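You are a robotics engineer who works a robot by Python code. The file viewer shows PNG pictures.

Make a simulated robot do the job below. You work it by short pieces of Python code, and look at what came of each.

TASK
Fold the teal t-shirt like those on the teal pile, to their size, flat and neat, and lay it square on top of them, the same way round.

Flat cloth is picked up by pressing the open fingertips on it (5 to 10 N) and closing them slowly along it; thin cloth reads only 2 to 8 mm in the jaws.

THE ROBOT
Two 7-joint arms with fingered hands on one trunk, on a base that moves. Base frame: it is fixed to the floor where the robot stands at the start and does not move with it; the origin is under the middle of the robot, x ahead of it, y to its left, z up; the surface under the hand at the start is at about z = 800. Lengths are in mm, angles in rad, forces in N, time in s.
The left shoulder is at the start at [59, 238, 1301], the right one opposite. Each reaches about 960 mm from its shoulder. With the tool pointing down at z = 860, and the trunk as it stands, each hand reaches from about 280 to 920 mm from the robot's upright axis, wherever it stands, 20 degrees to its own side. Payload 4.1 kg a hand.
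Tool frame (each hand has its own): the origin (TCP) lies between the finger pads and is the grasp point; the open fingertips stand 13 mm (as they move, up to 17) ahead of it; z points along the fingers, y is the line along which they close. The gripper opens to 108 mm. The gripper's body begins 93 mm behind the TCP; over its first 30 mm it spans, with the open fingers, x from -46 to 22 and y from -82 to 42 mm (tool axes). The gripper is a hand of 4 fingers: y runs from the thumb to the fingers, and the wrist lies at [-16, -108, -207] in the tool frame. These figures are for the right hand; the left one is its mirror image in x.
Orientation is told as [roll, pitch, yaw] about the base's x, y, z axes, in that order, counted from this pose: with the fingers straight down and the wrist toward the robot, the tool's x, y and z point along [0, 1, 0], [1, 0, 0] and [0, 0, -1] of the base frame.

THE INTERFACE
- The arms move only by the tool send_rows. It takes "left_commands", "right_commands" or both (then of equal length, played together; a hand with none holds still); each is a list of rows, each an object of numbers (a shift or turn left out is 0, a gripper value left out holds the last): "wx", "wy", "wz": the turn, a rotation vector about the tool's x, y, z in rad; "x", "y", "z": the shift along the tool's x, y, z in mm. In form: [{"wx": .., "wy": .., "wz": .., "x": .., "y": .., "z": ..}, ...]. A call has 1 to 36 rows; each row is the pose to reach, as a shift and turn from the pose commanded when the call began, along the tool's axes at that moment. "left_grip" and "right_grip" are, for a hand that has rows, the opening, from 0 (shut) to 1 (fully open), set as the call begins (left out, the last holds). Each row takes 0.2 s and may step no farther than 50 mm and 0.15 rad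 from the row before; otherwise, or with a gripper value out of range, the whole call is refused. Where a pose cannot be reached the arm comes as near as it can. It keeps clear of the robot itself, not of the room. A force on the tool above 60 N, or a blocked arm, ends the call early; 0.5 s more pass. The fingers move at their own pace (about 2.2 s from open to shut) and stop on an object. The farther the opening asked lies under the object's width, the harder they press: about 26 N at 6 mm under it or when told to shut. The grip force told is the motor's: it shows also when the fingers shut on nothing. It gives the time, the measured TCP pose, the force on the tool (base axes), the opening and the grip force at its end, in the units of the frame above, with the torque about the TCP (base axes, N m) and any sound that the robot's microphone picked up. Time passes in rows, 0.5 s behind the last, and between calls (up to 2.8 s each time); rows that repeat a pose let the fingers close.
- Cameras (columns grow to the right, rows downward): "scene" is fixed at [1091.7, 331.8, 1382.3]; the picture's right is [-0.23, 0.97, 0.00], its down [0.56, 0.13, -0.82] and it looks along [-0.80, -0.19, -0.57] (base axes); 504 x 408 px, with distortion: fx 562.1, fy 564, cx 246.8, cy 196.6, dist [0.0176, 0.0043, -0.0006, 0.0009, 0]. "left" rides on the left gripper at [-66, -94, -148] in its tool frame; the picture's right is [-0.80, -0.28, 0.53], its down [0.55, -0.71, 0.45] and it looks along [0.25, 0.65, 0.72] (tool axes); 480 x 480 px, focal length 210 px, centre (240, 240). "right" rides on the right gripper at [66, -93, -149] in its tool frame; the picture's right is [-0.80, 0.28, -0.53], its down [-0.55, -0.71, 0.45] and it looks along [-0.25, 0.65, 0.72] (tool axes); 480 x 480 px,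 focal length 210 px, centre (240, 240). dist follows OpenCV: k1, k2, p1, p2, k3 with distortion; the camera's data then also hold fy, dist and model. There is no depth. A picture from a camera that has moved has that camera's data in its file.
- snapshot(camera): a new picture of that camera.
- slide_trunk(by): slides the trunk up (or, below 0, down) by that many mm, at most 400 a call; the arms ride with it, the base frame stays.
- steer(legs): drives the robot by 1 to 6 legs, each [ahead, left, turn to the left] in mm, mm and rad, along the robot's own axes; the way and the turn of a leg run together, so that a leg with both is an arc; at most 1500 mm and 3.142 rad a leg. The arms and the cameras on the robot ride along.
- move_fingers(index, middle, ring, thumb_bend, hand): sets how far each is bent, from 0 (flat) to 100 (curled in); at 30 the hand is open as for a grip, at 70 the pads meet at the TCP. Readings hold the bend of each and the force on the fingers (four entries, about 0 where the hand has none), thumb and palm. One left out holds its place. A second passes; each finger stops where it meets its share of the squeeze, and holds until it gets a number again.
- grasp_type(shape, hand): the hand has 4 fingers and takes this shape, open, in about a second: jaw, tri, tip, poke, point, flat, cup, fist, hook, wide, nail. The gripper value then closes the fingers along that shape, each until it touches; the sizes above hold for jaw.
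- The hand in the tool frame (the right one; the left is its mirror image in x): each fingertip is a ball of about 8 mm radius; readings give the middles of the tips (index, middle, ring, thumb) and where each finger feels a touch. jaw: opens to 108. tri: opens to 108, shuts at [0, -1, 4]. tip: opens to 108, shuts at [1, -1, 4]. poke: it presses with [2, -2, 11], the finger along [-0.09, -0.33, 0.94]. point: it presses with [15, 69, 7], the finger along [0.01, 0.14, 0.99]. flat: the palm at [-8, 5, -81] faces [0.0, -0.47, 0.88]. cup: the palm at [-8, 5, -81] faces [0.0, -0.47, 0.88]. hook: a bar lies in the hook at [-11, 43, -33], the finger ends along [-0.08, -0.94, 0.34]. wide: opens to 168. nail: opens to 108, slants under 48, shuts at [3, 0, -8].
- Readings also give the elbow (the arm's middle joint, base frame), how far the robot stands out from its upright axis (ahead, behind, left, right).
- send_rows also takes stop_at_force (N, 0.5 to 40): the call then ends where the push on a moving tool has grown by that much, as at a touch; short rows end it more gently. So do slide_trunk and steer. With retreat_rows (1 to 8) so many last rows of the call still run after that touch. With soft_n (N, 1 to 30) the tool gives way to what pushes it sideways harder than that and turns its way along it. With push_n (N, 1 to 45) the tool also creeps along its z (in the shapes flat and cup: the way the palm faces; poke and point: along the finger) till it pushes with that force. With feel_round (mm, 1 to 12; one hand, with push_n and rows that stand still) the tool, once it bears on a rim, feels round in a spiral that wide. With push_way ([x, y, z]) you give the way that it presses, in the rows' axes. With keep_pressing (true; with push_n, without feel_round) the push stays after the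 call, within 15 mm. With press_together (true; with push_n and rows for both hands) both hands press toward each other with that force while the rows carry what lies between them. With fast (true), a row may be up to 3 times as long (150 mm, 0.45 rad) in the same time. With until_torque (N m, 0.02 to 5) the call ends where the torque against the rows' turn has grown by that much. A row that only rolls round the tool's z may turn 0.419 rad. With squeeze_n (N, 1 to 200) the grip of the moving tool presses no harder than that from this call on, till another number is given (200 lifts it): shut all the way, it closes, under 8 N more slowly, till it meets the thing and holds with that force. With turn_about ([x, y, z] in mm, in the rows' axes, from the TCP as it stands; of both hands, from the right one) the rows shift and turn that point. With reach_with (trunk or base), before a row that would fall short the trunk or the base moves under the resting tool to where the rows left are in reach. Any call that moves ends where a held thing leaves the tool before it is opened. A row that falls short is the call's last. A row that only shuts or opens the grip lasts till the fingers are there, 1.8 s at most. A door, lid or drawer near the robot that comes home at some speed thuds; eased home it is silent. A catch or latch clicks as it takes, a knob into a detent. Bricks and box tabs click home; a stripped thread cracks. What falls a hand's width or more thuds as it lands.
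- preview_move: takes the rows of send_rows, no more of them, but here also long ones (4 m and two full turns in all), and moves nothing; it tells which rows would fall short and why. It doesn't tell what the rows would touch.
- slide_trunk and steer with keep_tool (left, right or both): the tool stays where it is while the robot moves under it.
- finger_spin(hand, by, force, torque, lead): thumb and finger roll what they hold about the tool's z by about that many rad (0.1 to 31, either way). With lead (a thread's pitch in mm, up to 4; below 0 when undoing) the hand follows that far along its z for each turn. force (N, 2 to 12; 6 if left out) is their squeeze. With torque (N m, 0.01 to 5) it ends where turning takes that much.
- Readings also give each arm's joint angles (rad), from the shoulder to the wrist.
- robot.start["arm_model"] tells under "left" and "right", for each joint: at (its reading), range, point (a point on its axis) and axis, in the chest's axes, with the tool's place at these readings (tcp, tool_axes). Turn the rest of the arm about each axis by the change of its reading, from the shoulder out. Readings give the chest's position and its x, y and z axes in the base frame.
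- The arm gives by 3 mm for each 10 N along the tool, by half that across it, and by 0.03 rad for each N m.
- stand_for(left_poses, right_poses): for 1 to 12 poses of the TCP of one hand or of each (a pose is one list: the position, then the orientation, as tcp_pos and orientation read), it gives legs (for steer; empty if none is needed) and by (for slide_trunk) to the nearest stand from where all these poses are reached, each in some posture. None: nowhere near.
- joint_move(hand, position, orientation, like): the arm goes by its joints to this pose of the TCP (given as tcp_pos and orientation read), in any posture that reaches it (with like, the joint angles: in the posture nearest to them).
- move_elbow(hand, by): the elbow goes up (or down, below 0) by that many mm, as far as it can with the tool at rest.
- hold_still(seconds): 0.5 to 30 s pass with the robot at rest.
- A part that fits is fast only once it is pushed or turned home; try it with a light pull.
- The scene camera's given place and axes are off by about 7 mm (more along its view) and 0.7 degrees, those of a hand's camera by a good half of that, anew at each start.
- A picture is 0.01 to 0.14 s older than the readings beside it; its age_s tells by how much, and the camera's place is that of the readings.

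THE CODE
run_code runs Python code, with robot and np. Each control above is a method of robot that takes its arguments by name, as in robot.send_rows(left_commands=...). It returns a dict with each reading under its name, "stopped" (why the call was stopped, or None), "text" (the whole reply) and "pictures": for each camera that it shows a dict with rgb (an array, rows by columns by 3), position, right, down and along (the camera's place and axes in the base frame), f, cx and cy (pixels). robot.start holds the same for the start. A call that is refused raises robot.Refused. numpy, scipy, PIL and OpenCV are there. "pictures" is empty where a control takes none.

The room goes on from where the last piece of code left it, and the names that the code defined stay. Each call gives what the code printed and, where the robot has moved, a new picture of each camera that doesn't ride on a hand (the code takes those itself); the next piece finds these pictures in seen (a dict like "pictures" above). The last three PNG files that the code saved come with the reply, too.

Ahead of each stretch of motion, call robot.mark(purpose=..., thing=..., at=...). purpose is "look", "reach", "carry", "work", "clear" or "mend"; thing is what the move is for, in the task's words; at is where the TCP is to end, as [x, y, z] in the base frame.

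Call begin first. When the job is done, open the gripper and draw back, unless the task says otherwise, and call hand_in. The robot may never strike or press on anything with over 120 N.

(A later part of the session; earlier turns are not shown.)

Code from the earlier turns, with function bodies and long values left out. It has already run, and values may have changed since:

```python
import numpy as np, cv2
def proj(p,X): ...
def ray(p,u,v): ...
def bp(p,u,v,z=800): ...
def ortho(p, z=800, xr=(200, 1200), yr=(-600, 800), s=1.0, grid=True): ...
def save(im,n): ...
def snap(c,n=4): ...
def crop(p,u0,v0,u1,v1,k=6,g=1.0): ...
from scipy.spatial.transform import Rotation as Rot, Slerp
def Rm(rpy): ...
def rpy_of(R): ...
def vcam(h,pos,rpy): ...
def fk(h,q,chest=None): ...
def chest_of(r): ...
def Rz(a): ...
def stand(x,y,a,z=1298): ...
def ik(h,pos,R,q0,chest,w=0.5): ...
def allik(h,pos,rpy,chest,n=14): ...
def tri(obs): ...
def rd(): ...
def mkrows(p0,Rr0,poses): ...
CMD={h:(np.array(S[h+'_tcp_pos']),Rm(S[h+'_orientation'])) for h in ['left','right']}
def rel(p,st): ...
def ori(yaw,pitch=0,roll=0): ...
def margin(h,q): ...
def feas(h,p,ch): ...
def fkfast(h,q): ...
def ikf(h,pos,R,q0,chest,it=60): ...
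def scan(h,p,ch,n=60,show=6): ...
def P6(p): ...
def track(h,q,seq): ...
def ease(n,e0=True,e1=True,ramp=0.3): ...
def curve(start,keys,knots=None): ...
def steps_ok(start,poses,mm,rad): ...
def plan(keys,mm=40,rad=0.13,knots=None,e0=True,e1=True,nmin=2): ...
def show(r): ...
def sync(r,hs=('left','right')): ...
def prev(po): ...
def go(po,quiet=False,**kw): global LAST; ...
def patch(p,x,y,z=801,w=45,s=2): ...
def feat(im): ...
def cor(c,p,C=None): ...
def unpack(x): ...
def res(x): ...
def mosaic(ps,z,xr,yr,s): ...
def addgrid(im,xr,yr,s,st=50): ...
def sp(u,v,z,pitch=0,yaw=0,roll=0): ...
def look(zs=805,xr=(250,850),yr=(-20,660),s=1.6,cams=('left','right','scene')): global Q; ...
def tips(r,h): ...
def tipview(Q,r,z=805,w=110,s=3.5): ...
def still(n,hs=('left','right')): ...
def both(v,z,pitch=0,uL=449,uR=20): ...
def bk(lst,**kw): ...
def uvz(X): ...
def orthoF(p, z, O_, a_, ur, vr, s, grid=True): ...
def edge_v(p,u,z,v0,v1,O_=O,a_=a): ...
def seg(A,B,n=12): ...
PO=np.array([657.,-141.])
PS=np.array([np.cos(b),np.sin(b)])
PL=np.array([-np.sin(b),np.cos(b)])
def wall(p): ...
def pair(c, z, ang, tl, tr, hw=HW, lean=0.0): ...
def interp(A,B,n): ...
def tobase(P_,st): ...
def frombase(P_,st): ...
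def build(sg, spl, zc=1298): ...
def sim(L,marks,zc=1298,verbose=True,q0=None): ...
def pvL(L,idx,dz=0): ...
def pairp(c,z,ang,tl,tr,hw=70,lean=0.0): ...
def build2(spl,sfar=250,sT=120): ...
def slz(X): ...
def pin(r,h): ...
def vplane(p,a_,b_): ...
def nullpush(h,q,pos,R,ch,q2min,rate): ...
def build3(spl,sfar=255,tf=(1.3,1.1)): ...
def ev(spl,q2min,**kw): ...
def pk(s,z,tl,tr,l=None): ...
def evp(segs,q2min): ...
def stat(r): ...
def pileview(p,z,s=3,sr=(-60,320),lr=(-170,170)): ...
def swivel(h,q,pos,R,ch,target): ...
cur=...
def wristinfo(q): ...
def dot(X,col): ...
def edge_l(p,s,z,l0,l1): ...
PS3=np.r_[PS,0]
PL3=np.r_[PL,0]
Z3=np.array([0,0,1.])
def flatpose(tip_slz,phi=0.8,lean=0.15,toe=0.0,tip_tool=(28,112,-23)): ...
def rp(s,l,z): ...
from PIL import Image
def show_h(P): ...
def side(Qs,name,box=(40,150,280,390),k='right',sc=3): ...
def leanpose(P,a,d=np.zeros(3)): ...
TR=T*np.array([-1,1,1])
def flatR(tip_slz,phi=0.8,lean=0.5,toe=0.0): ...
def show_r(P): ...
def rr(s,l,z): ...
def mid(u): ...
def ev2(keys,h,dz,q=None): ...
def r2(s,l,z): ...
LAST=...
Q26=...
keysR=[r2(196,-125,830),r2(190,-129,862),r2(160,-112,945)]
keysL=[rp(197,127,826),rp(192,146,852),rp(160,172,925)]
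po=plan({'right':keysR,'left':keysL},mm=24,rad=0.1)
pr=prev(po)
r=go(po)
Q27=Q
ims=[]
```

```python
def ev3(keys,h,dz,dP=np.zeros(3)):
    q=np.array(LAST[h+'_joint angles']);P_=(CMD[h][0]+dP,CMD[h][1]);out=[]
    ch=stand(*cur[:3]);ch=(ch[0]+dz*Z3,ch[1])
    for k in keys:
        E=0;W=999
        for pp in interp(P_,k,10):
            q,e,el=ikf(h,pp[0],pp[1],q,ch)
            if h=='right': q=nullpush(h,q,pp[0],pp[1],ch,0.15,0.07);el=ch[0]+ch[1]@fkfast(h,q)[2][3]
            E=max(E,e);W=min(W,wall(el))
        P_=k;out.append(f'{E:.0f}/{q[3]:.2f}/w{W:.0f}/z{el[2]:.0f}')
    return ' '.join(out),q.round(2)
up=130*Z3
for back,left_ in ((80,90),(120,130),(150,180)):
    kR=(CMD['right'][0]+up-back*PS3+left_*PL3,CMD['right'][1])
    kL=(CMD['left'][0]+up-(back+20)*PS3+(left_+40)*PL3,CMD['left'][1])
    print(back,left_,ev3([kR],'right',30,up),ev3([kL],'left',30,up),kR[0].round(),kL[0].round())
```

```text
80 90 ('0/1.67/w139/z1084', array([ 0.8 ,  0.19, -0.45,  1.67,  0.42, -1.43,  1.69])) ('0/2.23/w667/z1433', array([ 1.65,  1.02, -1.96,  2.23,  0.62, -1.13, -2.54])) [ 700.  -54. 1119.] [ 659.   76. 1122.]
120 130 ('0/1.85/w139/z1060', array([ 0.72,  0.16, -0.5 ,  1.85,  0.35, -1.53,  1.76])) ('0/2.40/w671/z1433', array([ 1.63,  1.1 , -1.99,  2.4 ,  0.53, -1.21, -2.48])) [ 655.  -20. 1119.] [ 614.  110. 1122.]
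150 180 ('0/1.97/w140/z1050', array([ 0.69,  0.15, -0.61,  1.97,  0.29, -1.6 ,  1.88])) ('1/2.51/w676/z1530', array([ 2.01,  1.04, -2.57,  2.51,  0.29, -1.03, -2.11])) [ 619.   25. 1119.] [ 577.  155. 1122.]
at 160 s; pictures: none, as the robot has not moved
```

```python
kR=(CMD['right'][0]+up-110*PS3+120*PL3,CMD['right'][1])
robot.mark(purpose='clear',thing='teal t-shirt',at=kR[0].round().tolist())
r=robot.slide_trunk(by=130);LAST=r;show(r);sync(r)
look();Q28=Q
kL=(CMD['left'][0]-70*PS3+170*PL3-30*Z3,CMD['left'][1])
po=plan({'right':[kR],'left':[kL]},mm=36,rad=0.1)
pr=prev(po)
print(ev3([kR],'right',30),ev3([kL],'left',30))
if 'every row is in reach' in pr['text']:
    r=go(po,left_grip=1,right_grip=1)
    print(wall(r['right_elbow']),r['left_shape'],r['right_shape'],r['left_bend'],r['right_bend'],r['left_opening'],r['right_opening'])
look();Q29=Q
ims=[]
for q,k in ((Q28,'left'),(Q28,'right'),(Q29,'right')):
    im=np.ascontiguousarray(pileview(q[k],852,s=2,lr=(-140,140),sr=(-40,290))).copy()
    cv2.rectangle(im,(int((140-99)*2),int((290-246)*2)),(int((140+98)*2),580),(255,0,0),1)
    ims.append(im)
Image.fromarray(np.hstack(ims)).save('ortho7.png')
```

```text
t 162.4 stopped None
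left [776.7, -39.3, 1119.4] [-0.874, 0.579, 0.937] F [0.2, 0.7, -0.6] open 0.0 gf 0.2 elb [533.0, 346.0, 1418.0] q [1.68, 0.72, -1.91, 1.69, 0.88, -0.94, -2.77]
right [793.2, -132.8, 1116.6] [0.848, 0.346, -0.789] F [-0.7, -2.6, -1.0] open 103.7 gf 0.1 elb [308.0, -213.0, 1153.0] q [1.0, 0.24, -0.39, 1.23, 0.58, -1.22, 1.5]
7 rows ['every row is in reach']
('0/1.81/w139/z1066', array([ 0.74,  0.17, -0.49,  1.81,  0.37, -1.51,  1.75])) ('0/2.18/w670/z1413', array([ 1.56,  1.1 , -1.99,  2.18,  0.51, -1.03, -2.59]))
t 165.0 stopped None
left [683.4, 119.9, 1090.2] [-0.876, 0.579, 0.937] F [0.9, 0.9, -0.7] open 0.0 gf 0.1 elb [505.0, 501.0, 1414.0] q [1.57, 1.11, -1.99, 2.2, 0.5, -1.04, -2.58]
right [666.2, -28.2, 1121.1] [0.86, 0.342, -0.784] F [0.0, -0.8, -2.3] open 103.7 gf 0.1 elb [246.0, -207.0, 1073.0] q [0.75, 0.22, -0.53, 1.84, 0.4, -1.49, 1.81]
150.89 flat flat [0.0, 0.0, 0.0, 30.0] [0.0, 0.0, 0.0, 30.0] 0.0 103.7
at 165 s; pictures: scene, hands.png, ortho7.png
```

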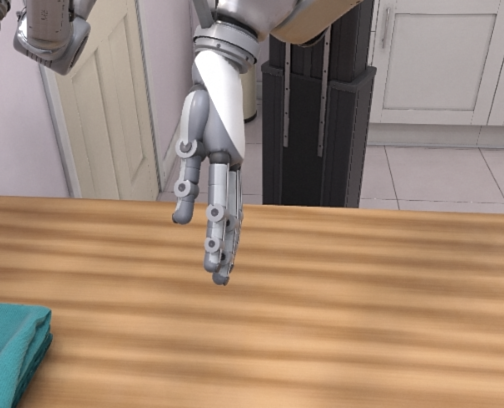

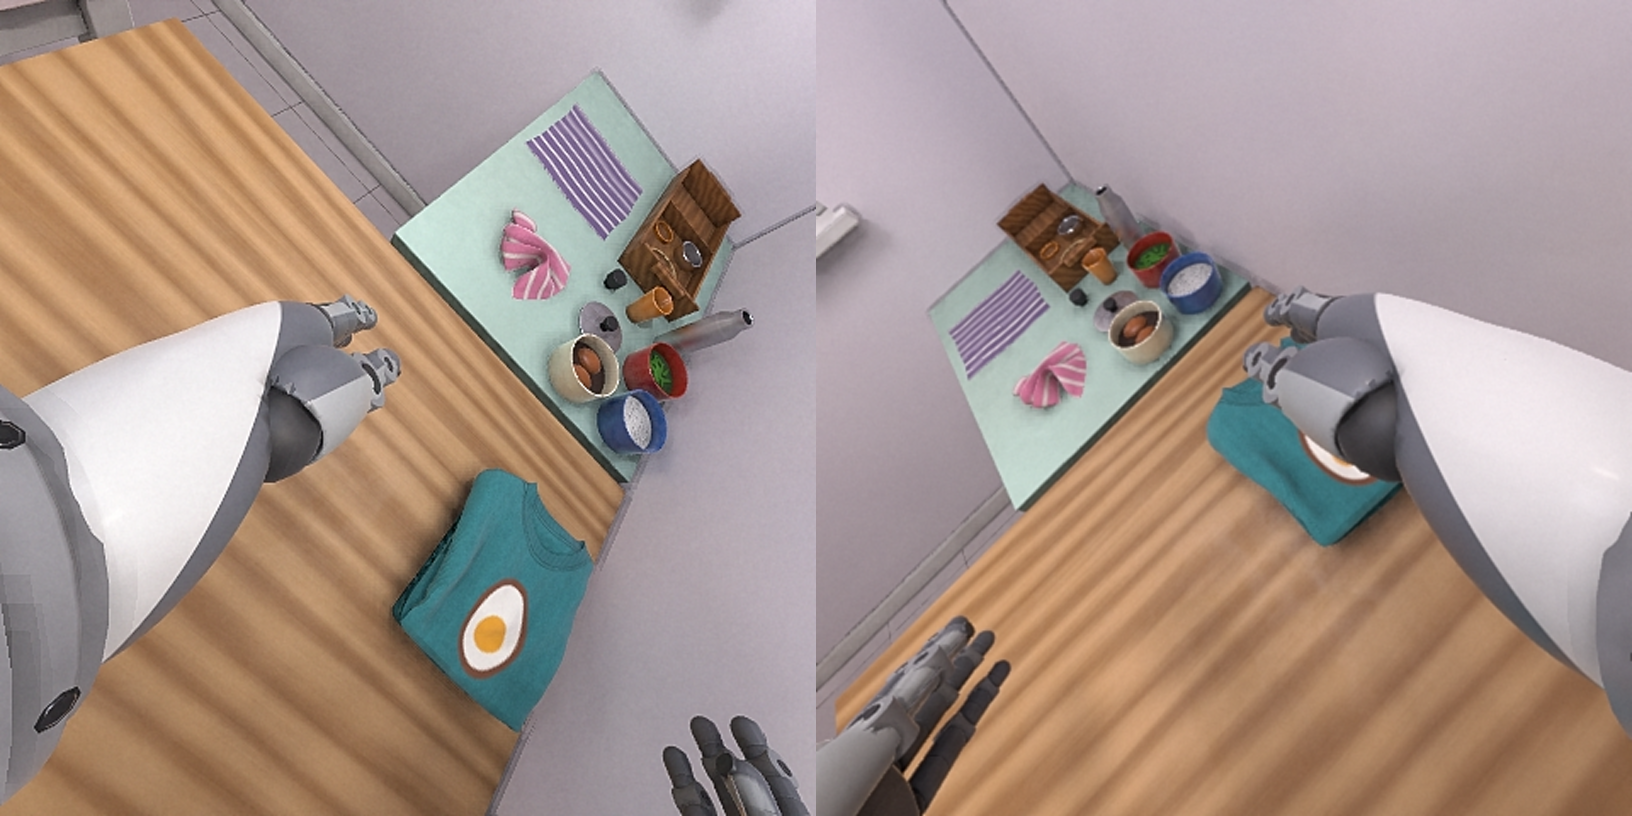

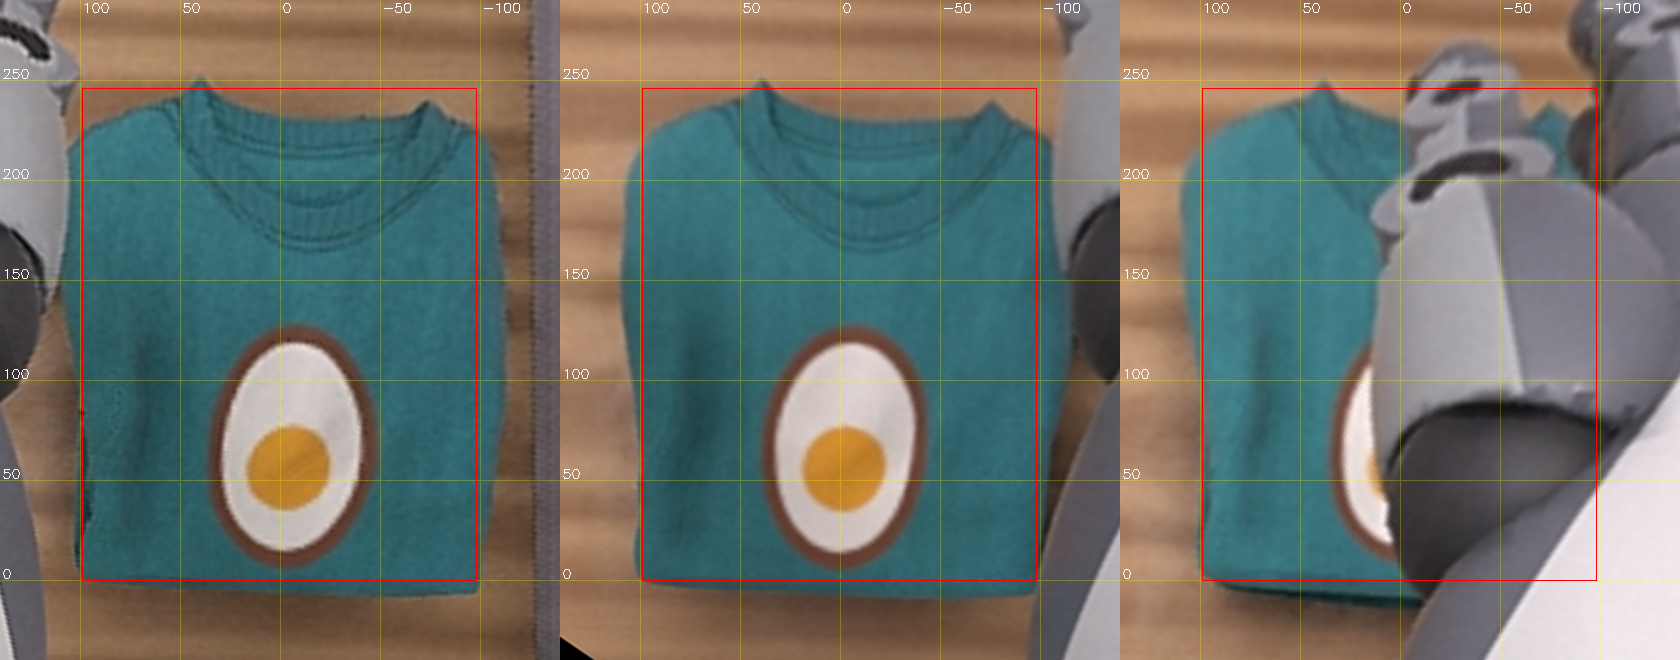

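```python
Image.fromarray(Q29['scene']['rgb'][280:408,0:110]).resize((880,1024),Image.LANCZOS).save('sc2.png')
Image.fromarray(Q29['left']['rgb'][260:440,210:370]).resize((960,1080),Image.LANCZOS).save('l2.png')
from scipy.ndimage import gaussian_filter
def gray(p,z):
    im=pileview_raw(p,z);return im
def raw(p,z,s=1.0):
    S,L=np.meshgrid(np.arange(260,-20,-1/s),np.arange(130,-130,-1/s),indexing='ij')
    X=np.c_[PO+S.reshape(-1,1)*PS+L.reshape(-1,1)*PL,np.full(S.size,z)]
    uv=np.nan_to_num(proj(p,X),nan=-100).astype(np.float32)
    g=np.log(p['rgb'].astype(np.float32)[...,1]+5)
    return cv2.remap(g,uv[:,0].reshape(S.shape),uv[:,1].reshape(S.shape),cv2.INTER_CUBIC)
def sweep(a,b_,zs,sig=7):
    sc=[]
    for z in zs:
        A=raw(a,z);B=raw(b_,z)
        A=gaussian_filter(A,0.9)-gaussian_filter(A,3);B=gaussian_filter(B,0.9)-gaussian_filter(B,3)
        sc.append(gaussian_filter(A*B,sig)/np.sqrt(gaussian_filter(A*A,sig)*gaussian_filter(B*B,sig)+1e-12))
    return np.array(sc)
zs=np.arange(835,895,1.0)
sc=sweep(Q27['left'],Q27['right'],zs)
H=zs[sc.argmax(0)];C=sc.max(0)
print('      l=',list(range(95,-100,-19)))
for s in range(10,240,20):
    print(s,[f"{H[260-s,130-l]:.0f}" if C[260-s,130-l]>0.35 else ' - ' for l in range(95,-100,-19)])
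```

```text
l= [95, 76, 57, 38, 19, 0, -19, -38, -57, -76, -95]
10 [' - ', ' - ', '861', '862', '862', '859', '860', '862', '864', ' - ', ' - ']
30 [' - ', '862', '860', '860', '860', '860', '862', '864', '864', ' - ', ' - ']
50 ['859', ' - ', '861', '861', '861', '859', '864', '866', '867', ' - ', ' - ']
70 ['858', '863', '863', '864', '864', '862', '862', '865', '867', '885', ' - ']
90 ['866', '864', '860', '865', '864', '863', '859', '860', '861', ' - ', ' - ']
110 [' - ', '866', '860', '864', '863', '860', '859', '858', ' - ', '894', ' - ']
130 [' - ', ' - ', '858', '863', '862', '859', '860', '858', ' - ', ' - ', ' - ']
150 [' - ', ' - ', '858', '861', '862', '859', '859', '859', '859', ' - ', ' - ']
170 [' - ', '863', '859', '859', '859', '859', '858', '859', '860', ' - ', ' - ']
190 [' - ', ' - ', '860', '858', '858', '857', '859', '860', '861', '861', ' - ']
210 [' - ', '860', '858', '857', '854', '852', '853', '857', '861', ' - ', '844']
230 ['853', '854', '855', '857', '857', '849', '851', '853', '848', ' - ', ' - ']
at 165 s; pictures: sc2.png, l2.png
```

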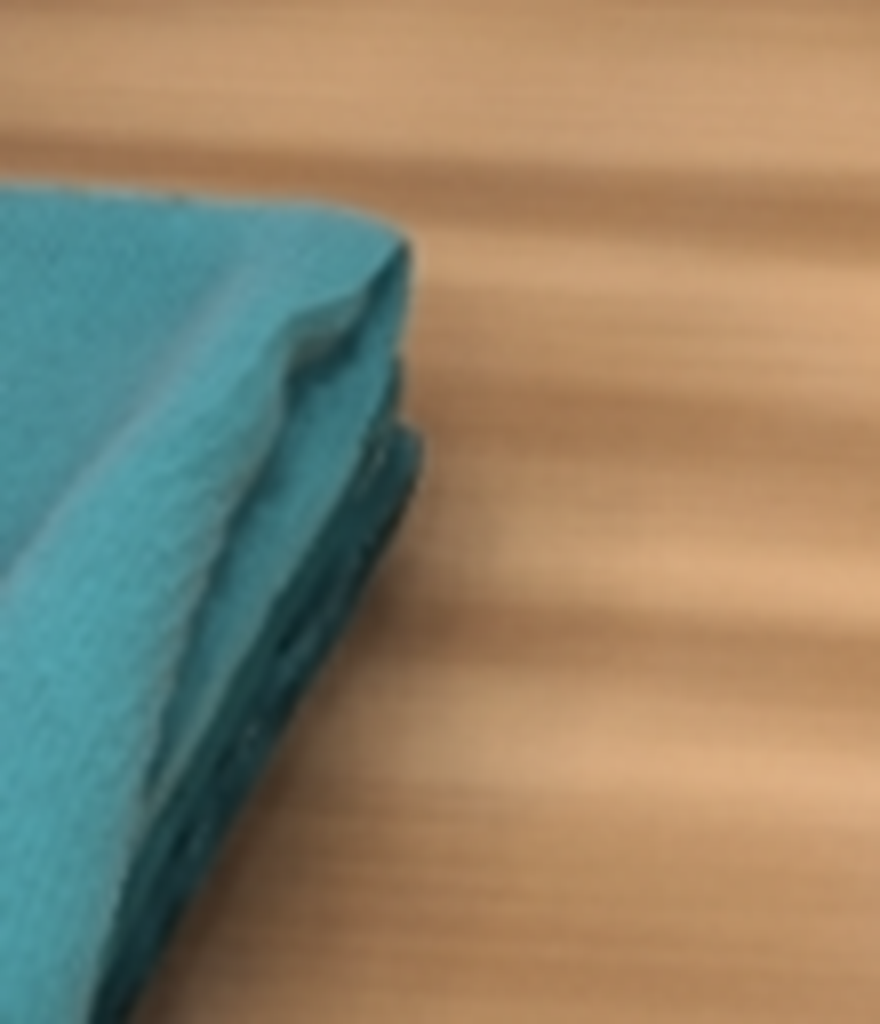

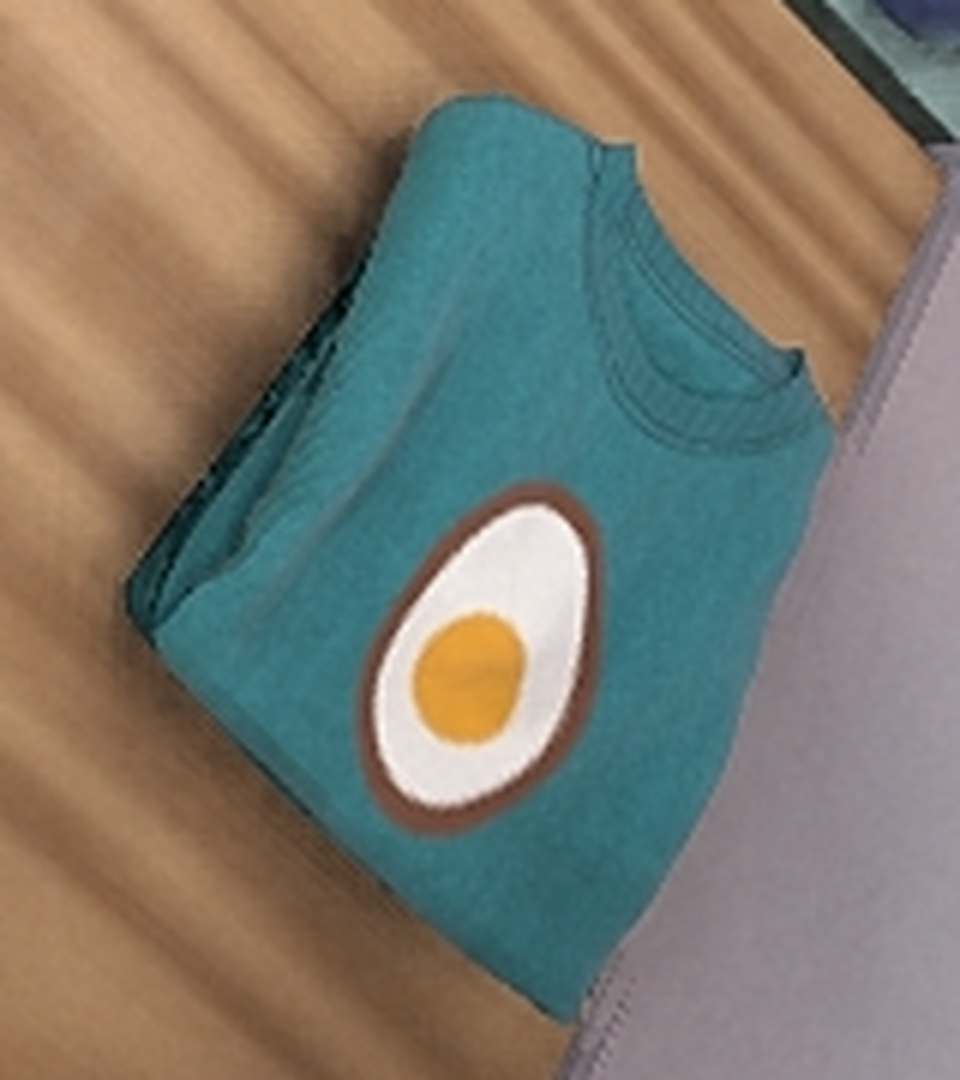

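```python
robot.mark(purpose='clear',thing='teal t-shirt',at=np.round(CMD['left'][0]).tolist())
r=robot.grasp_type(shape='jaw',hand='left');LAST=r
print(r['left_opening'],r['right_opening'],r['left_wrist_force'],r['right_wrist_force'],r['stopped'])
look()
```

```text
104.2 103.7 [0.8, 0.8, -0.6] [0.1, -0.9, -1.9] None
at 166 s; pictures: scene, hands.png
```

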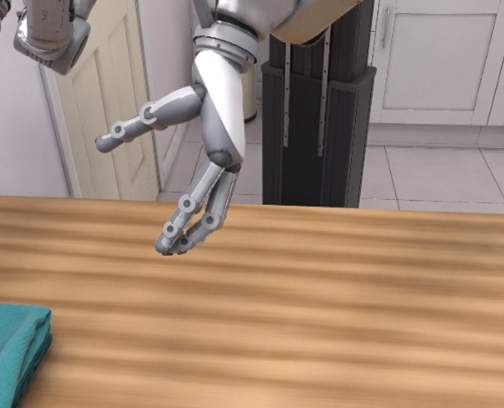

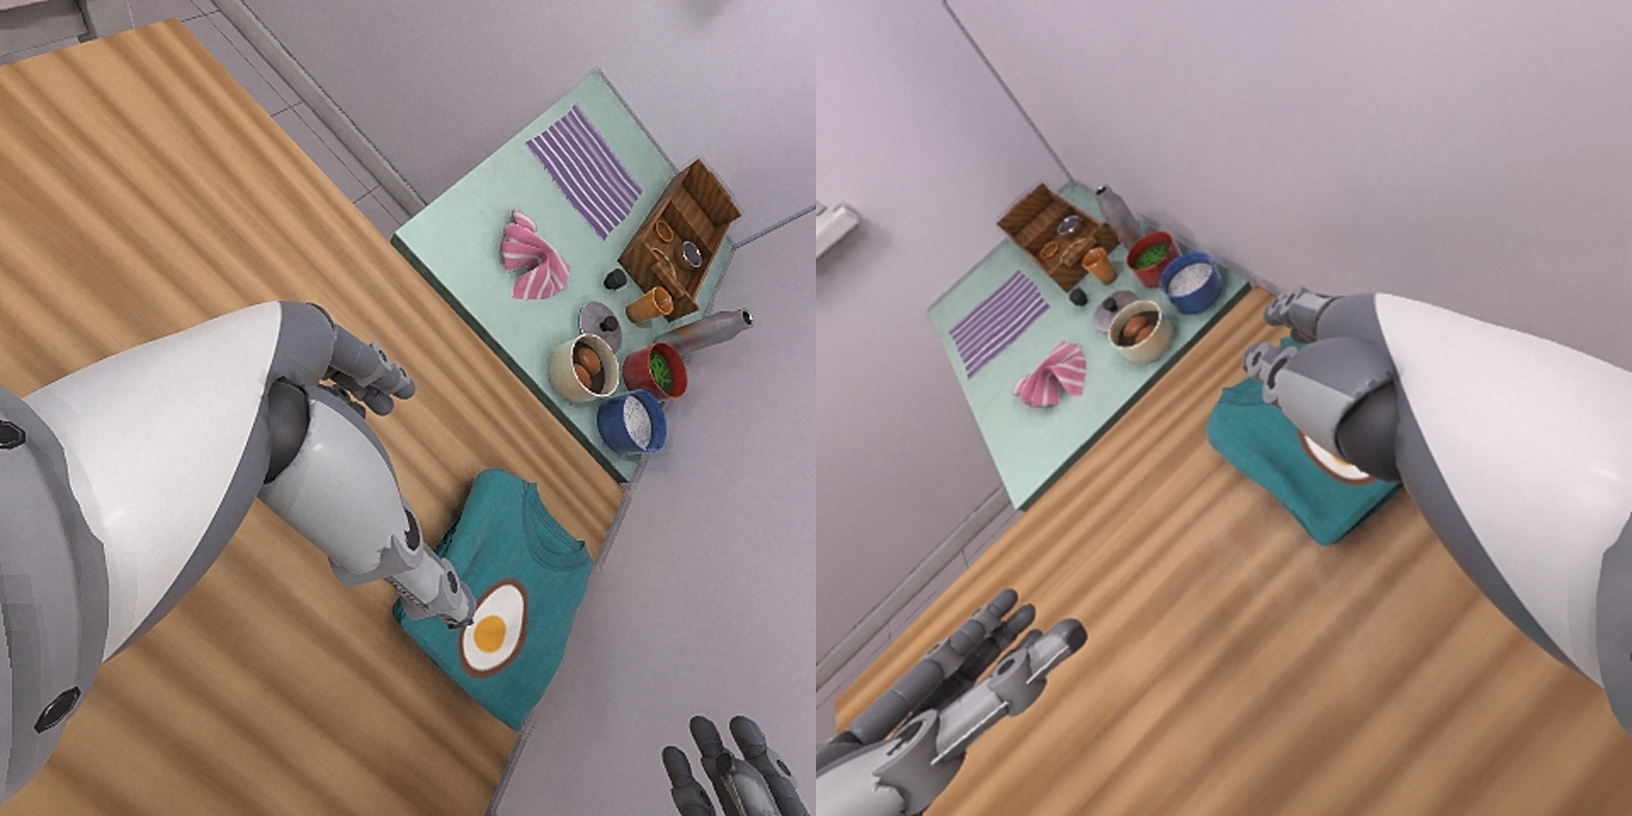

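Request:
hand_in()

```text
Handed in.
```

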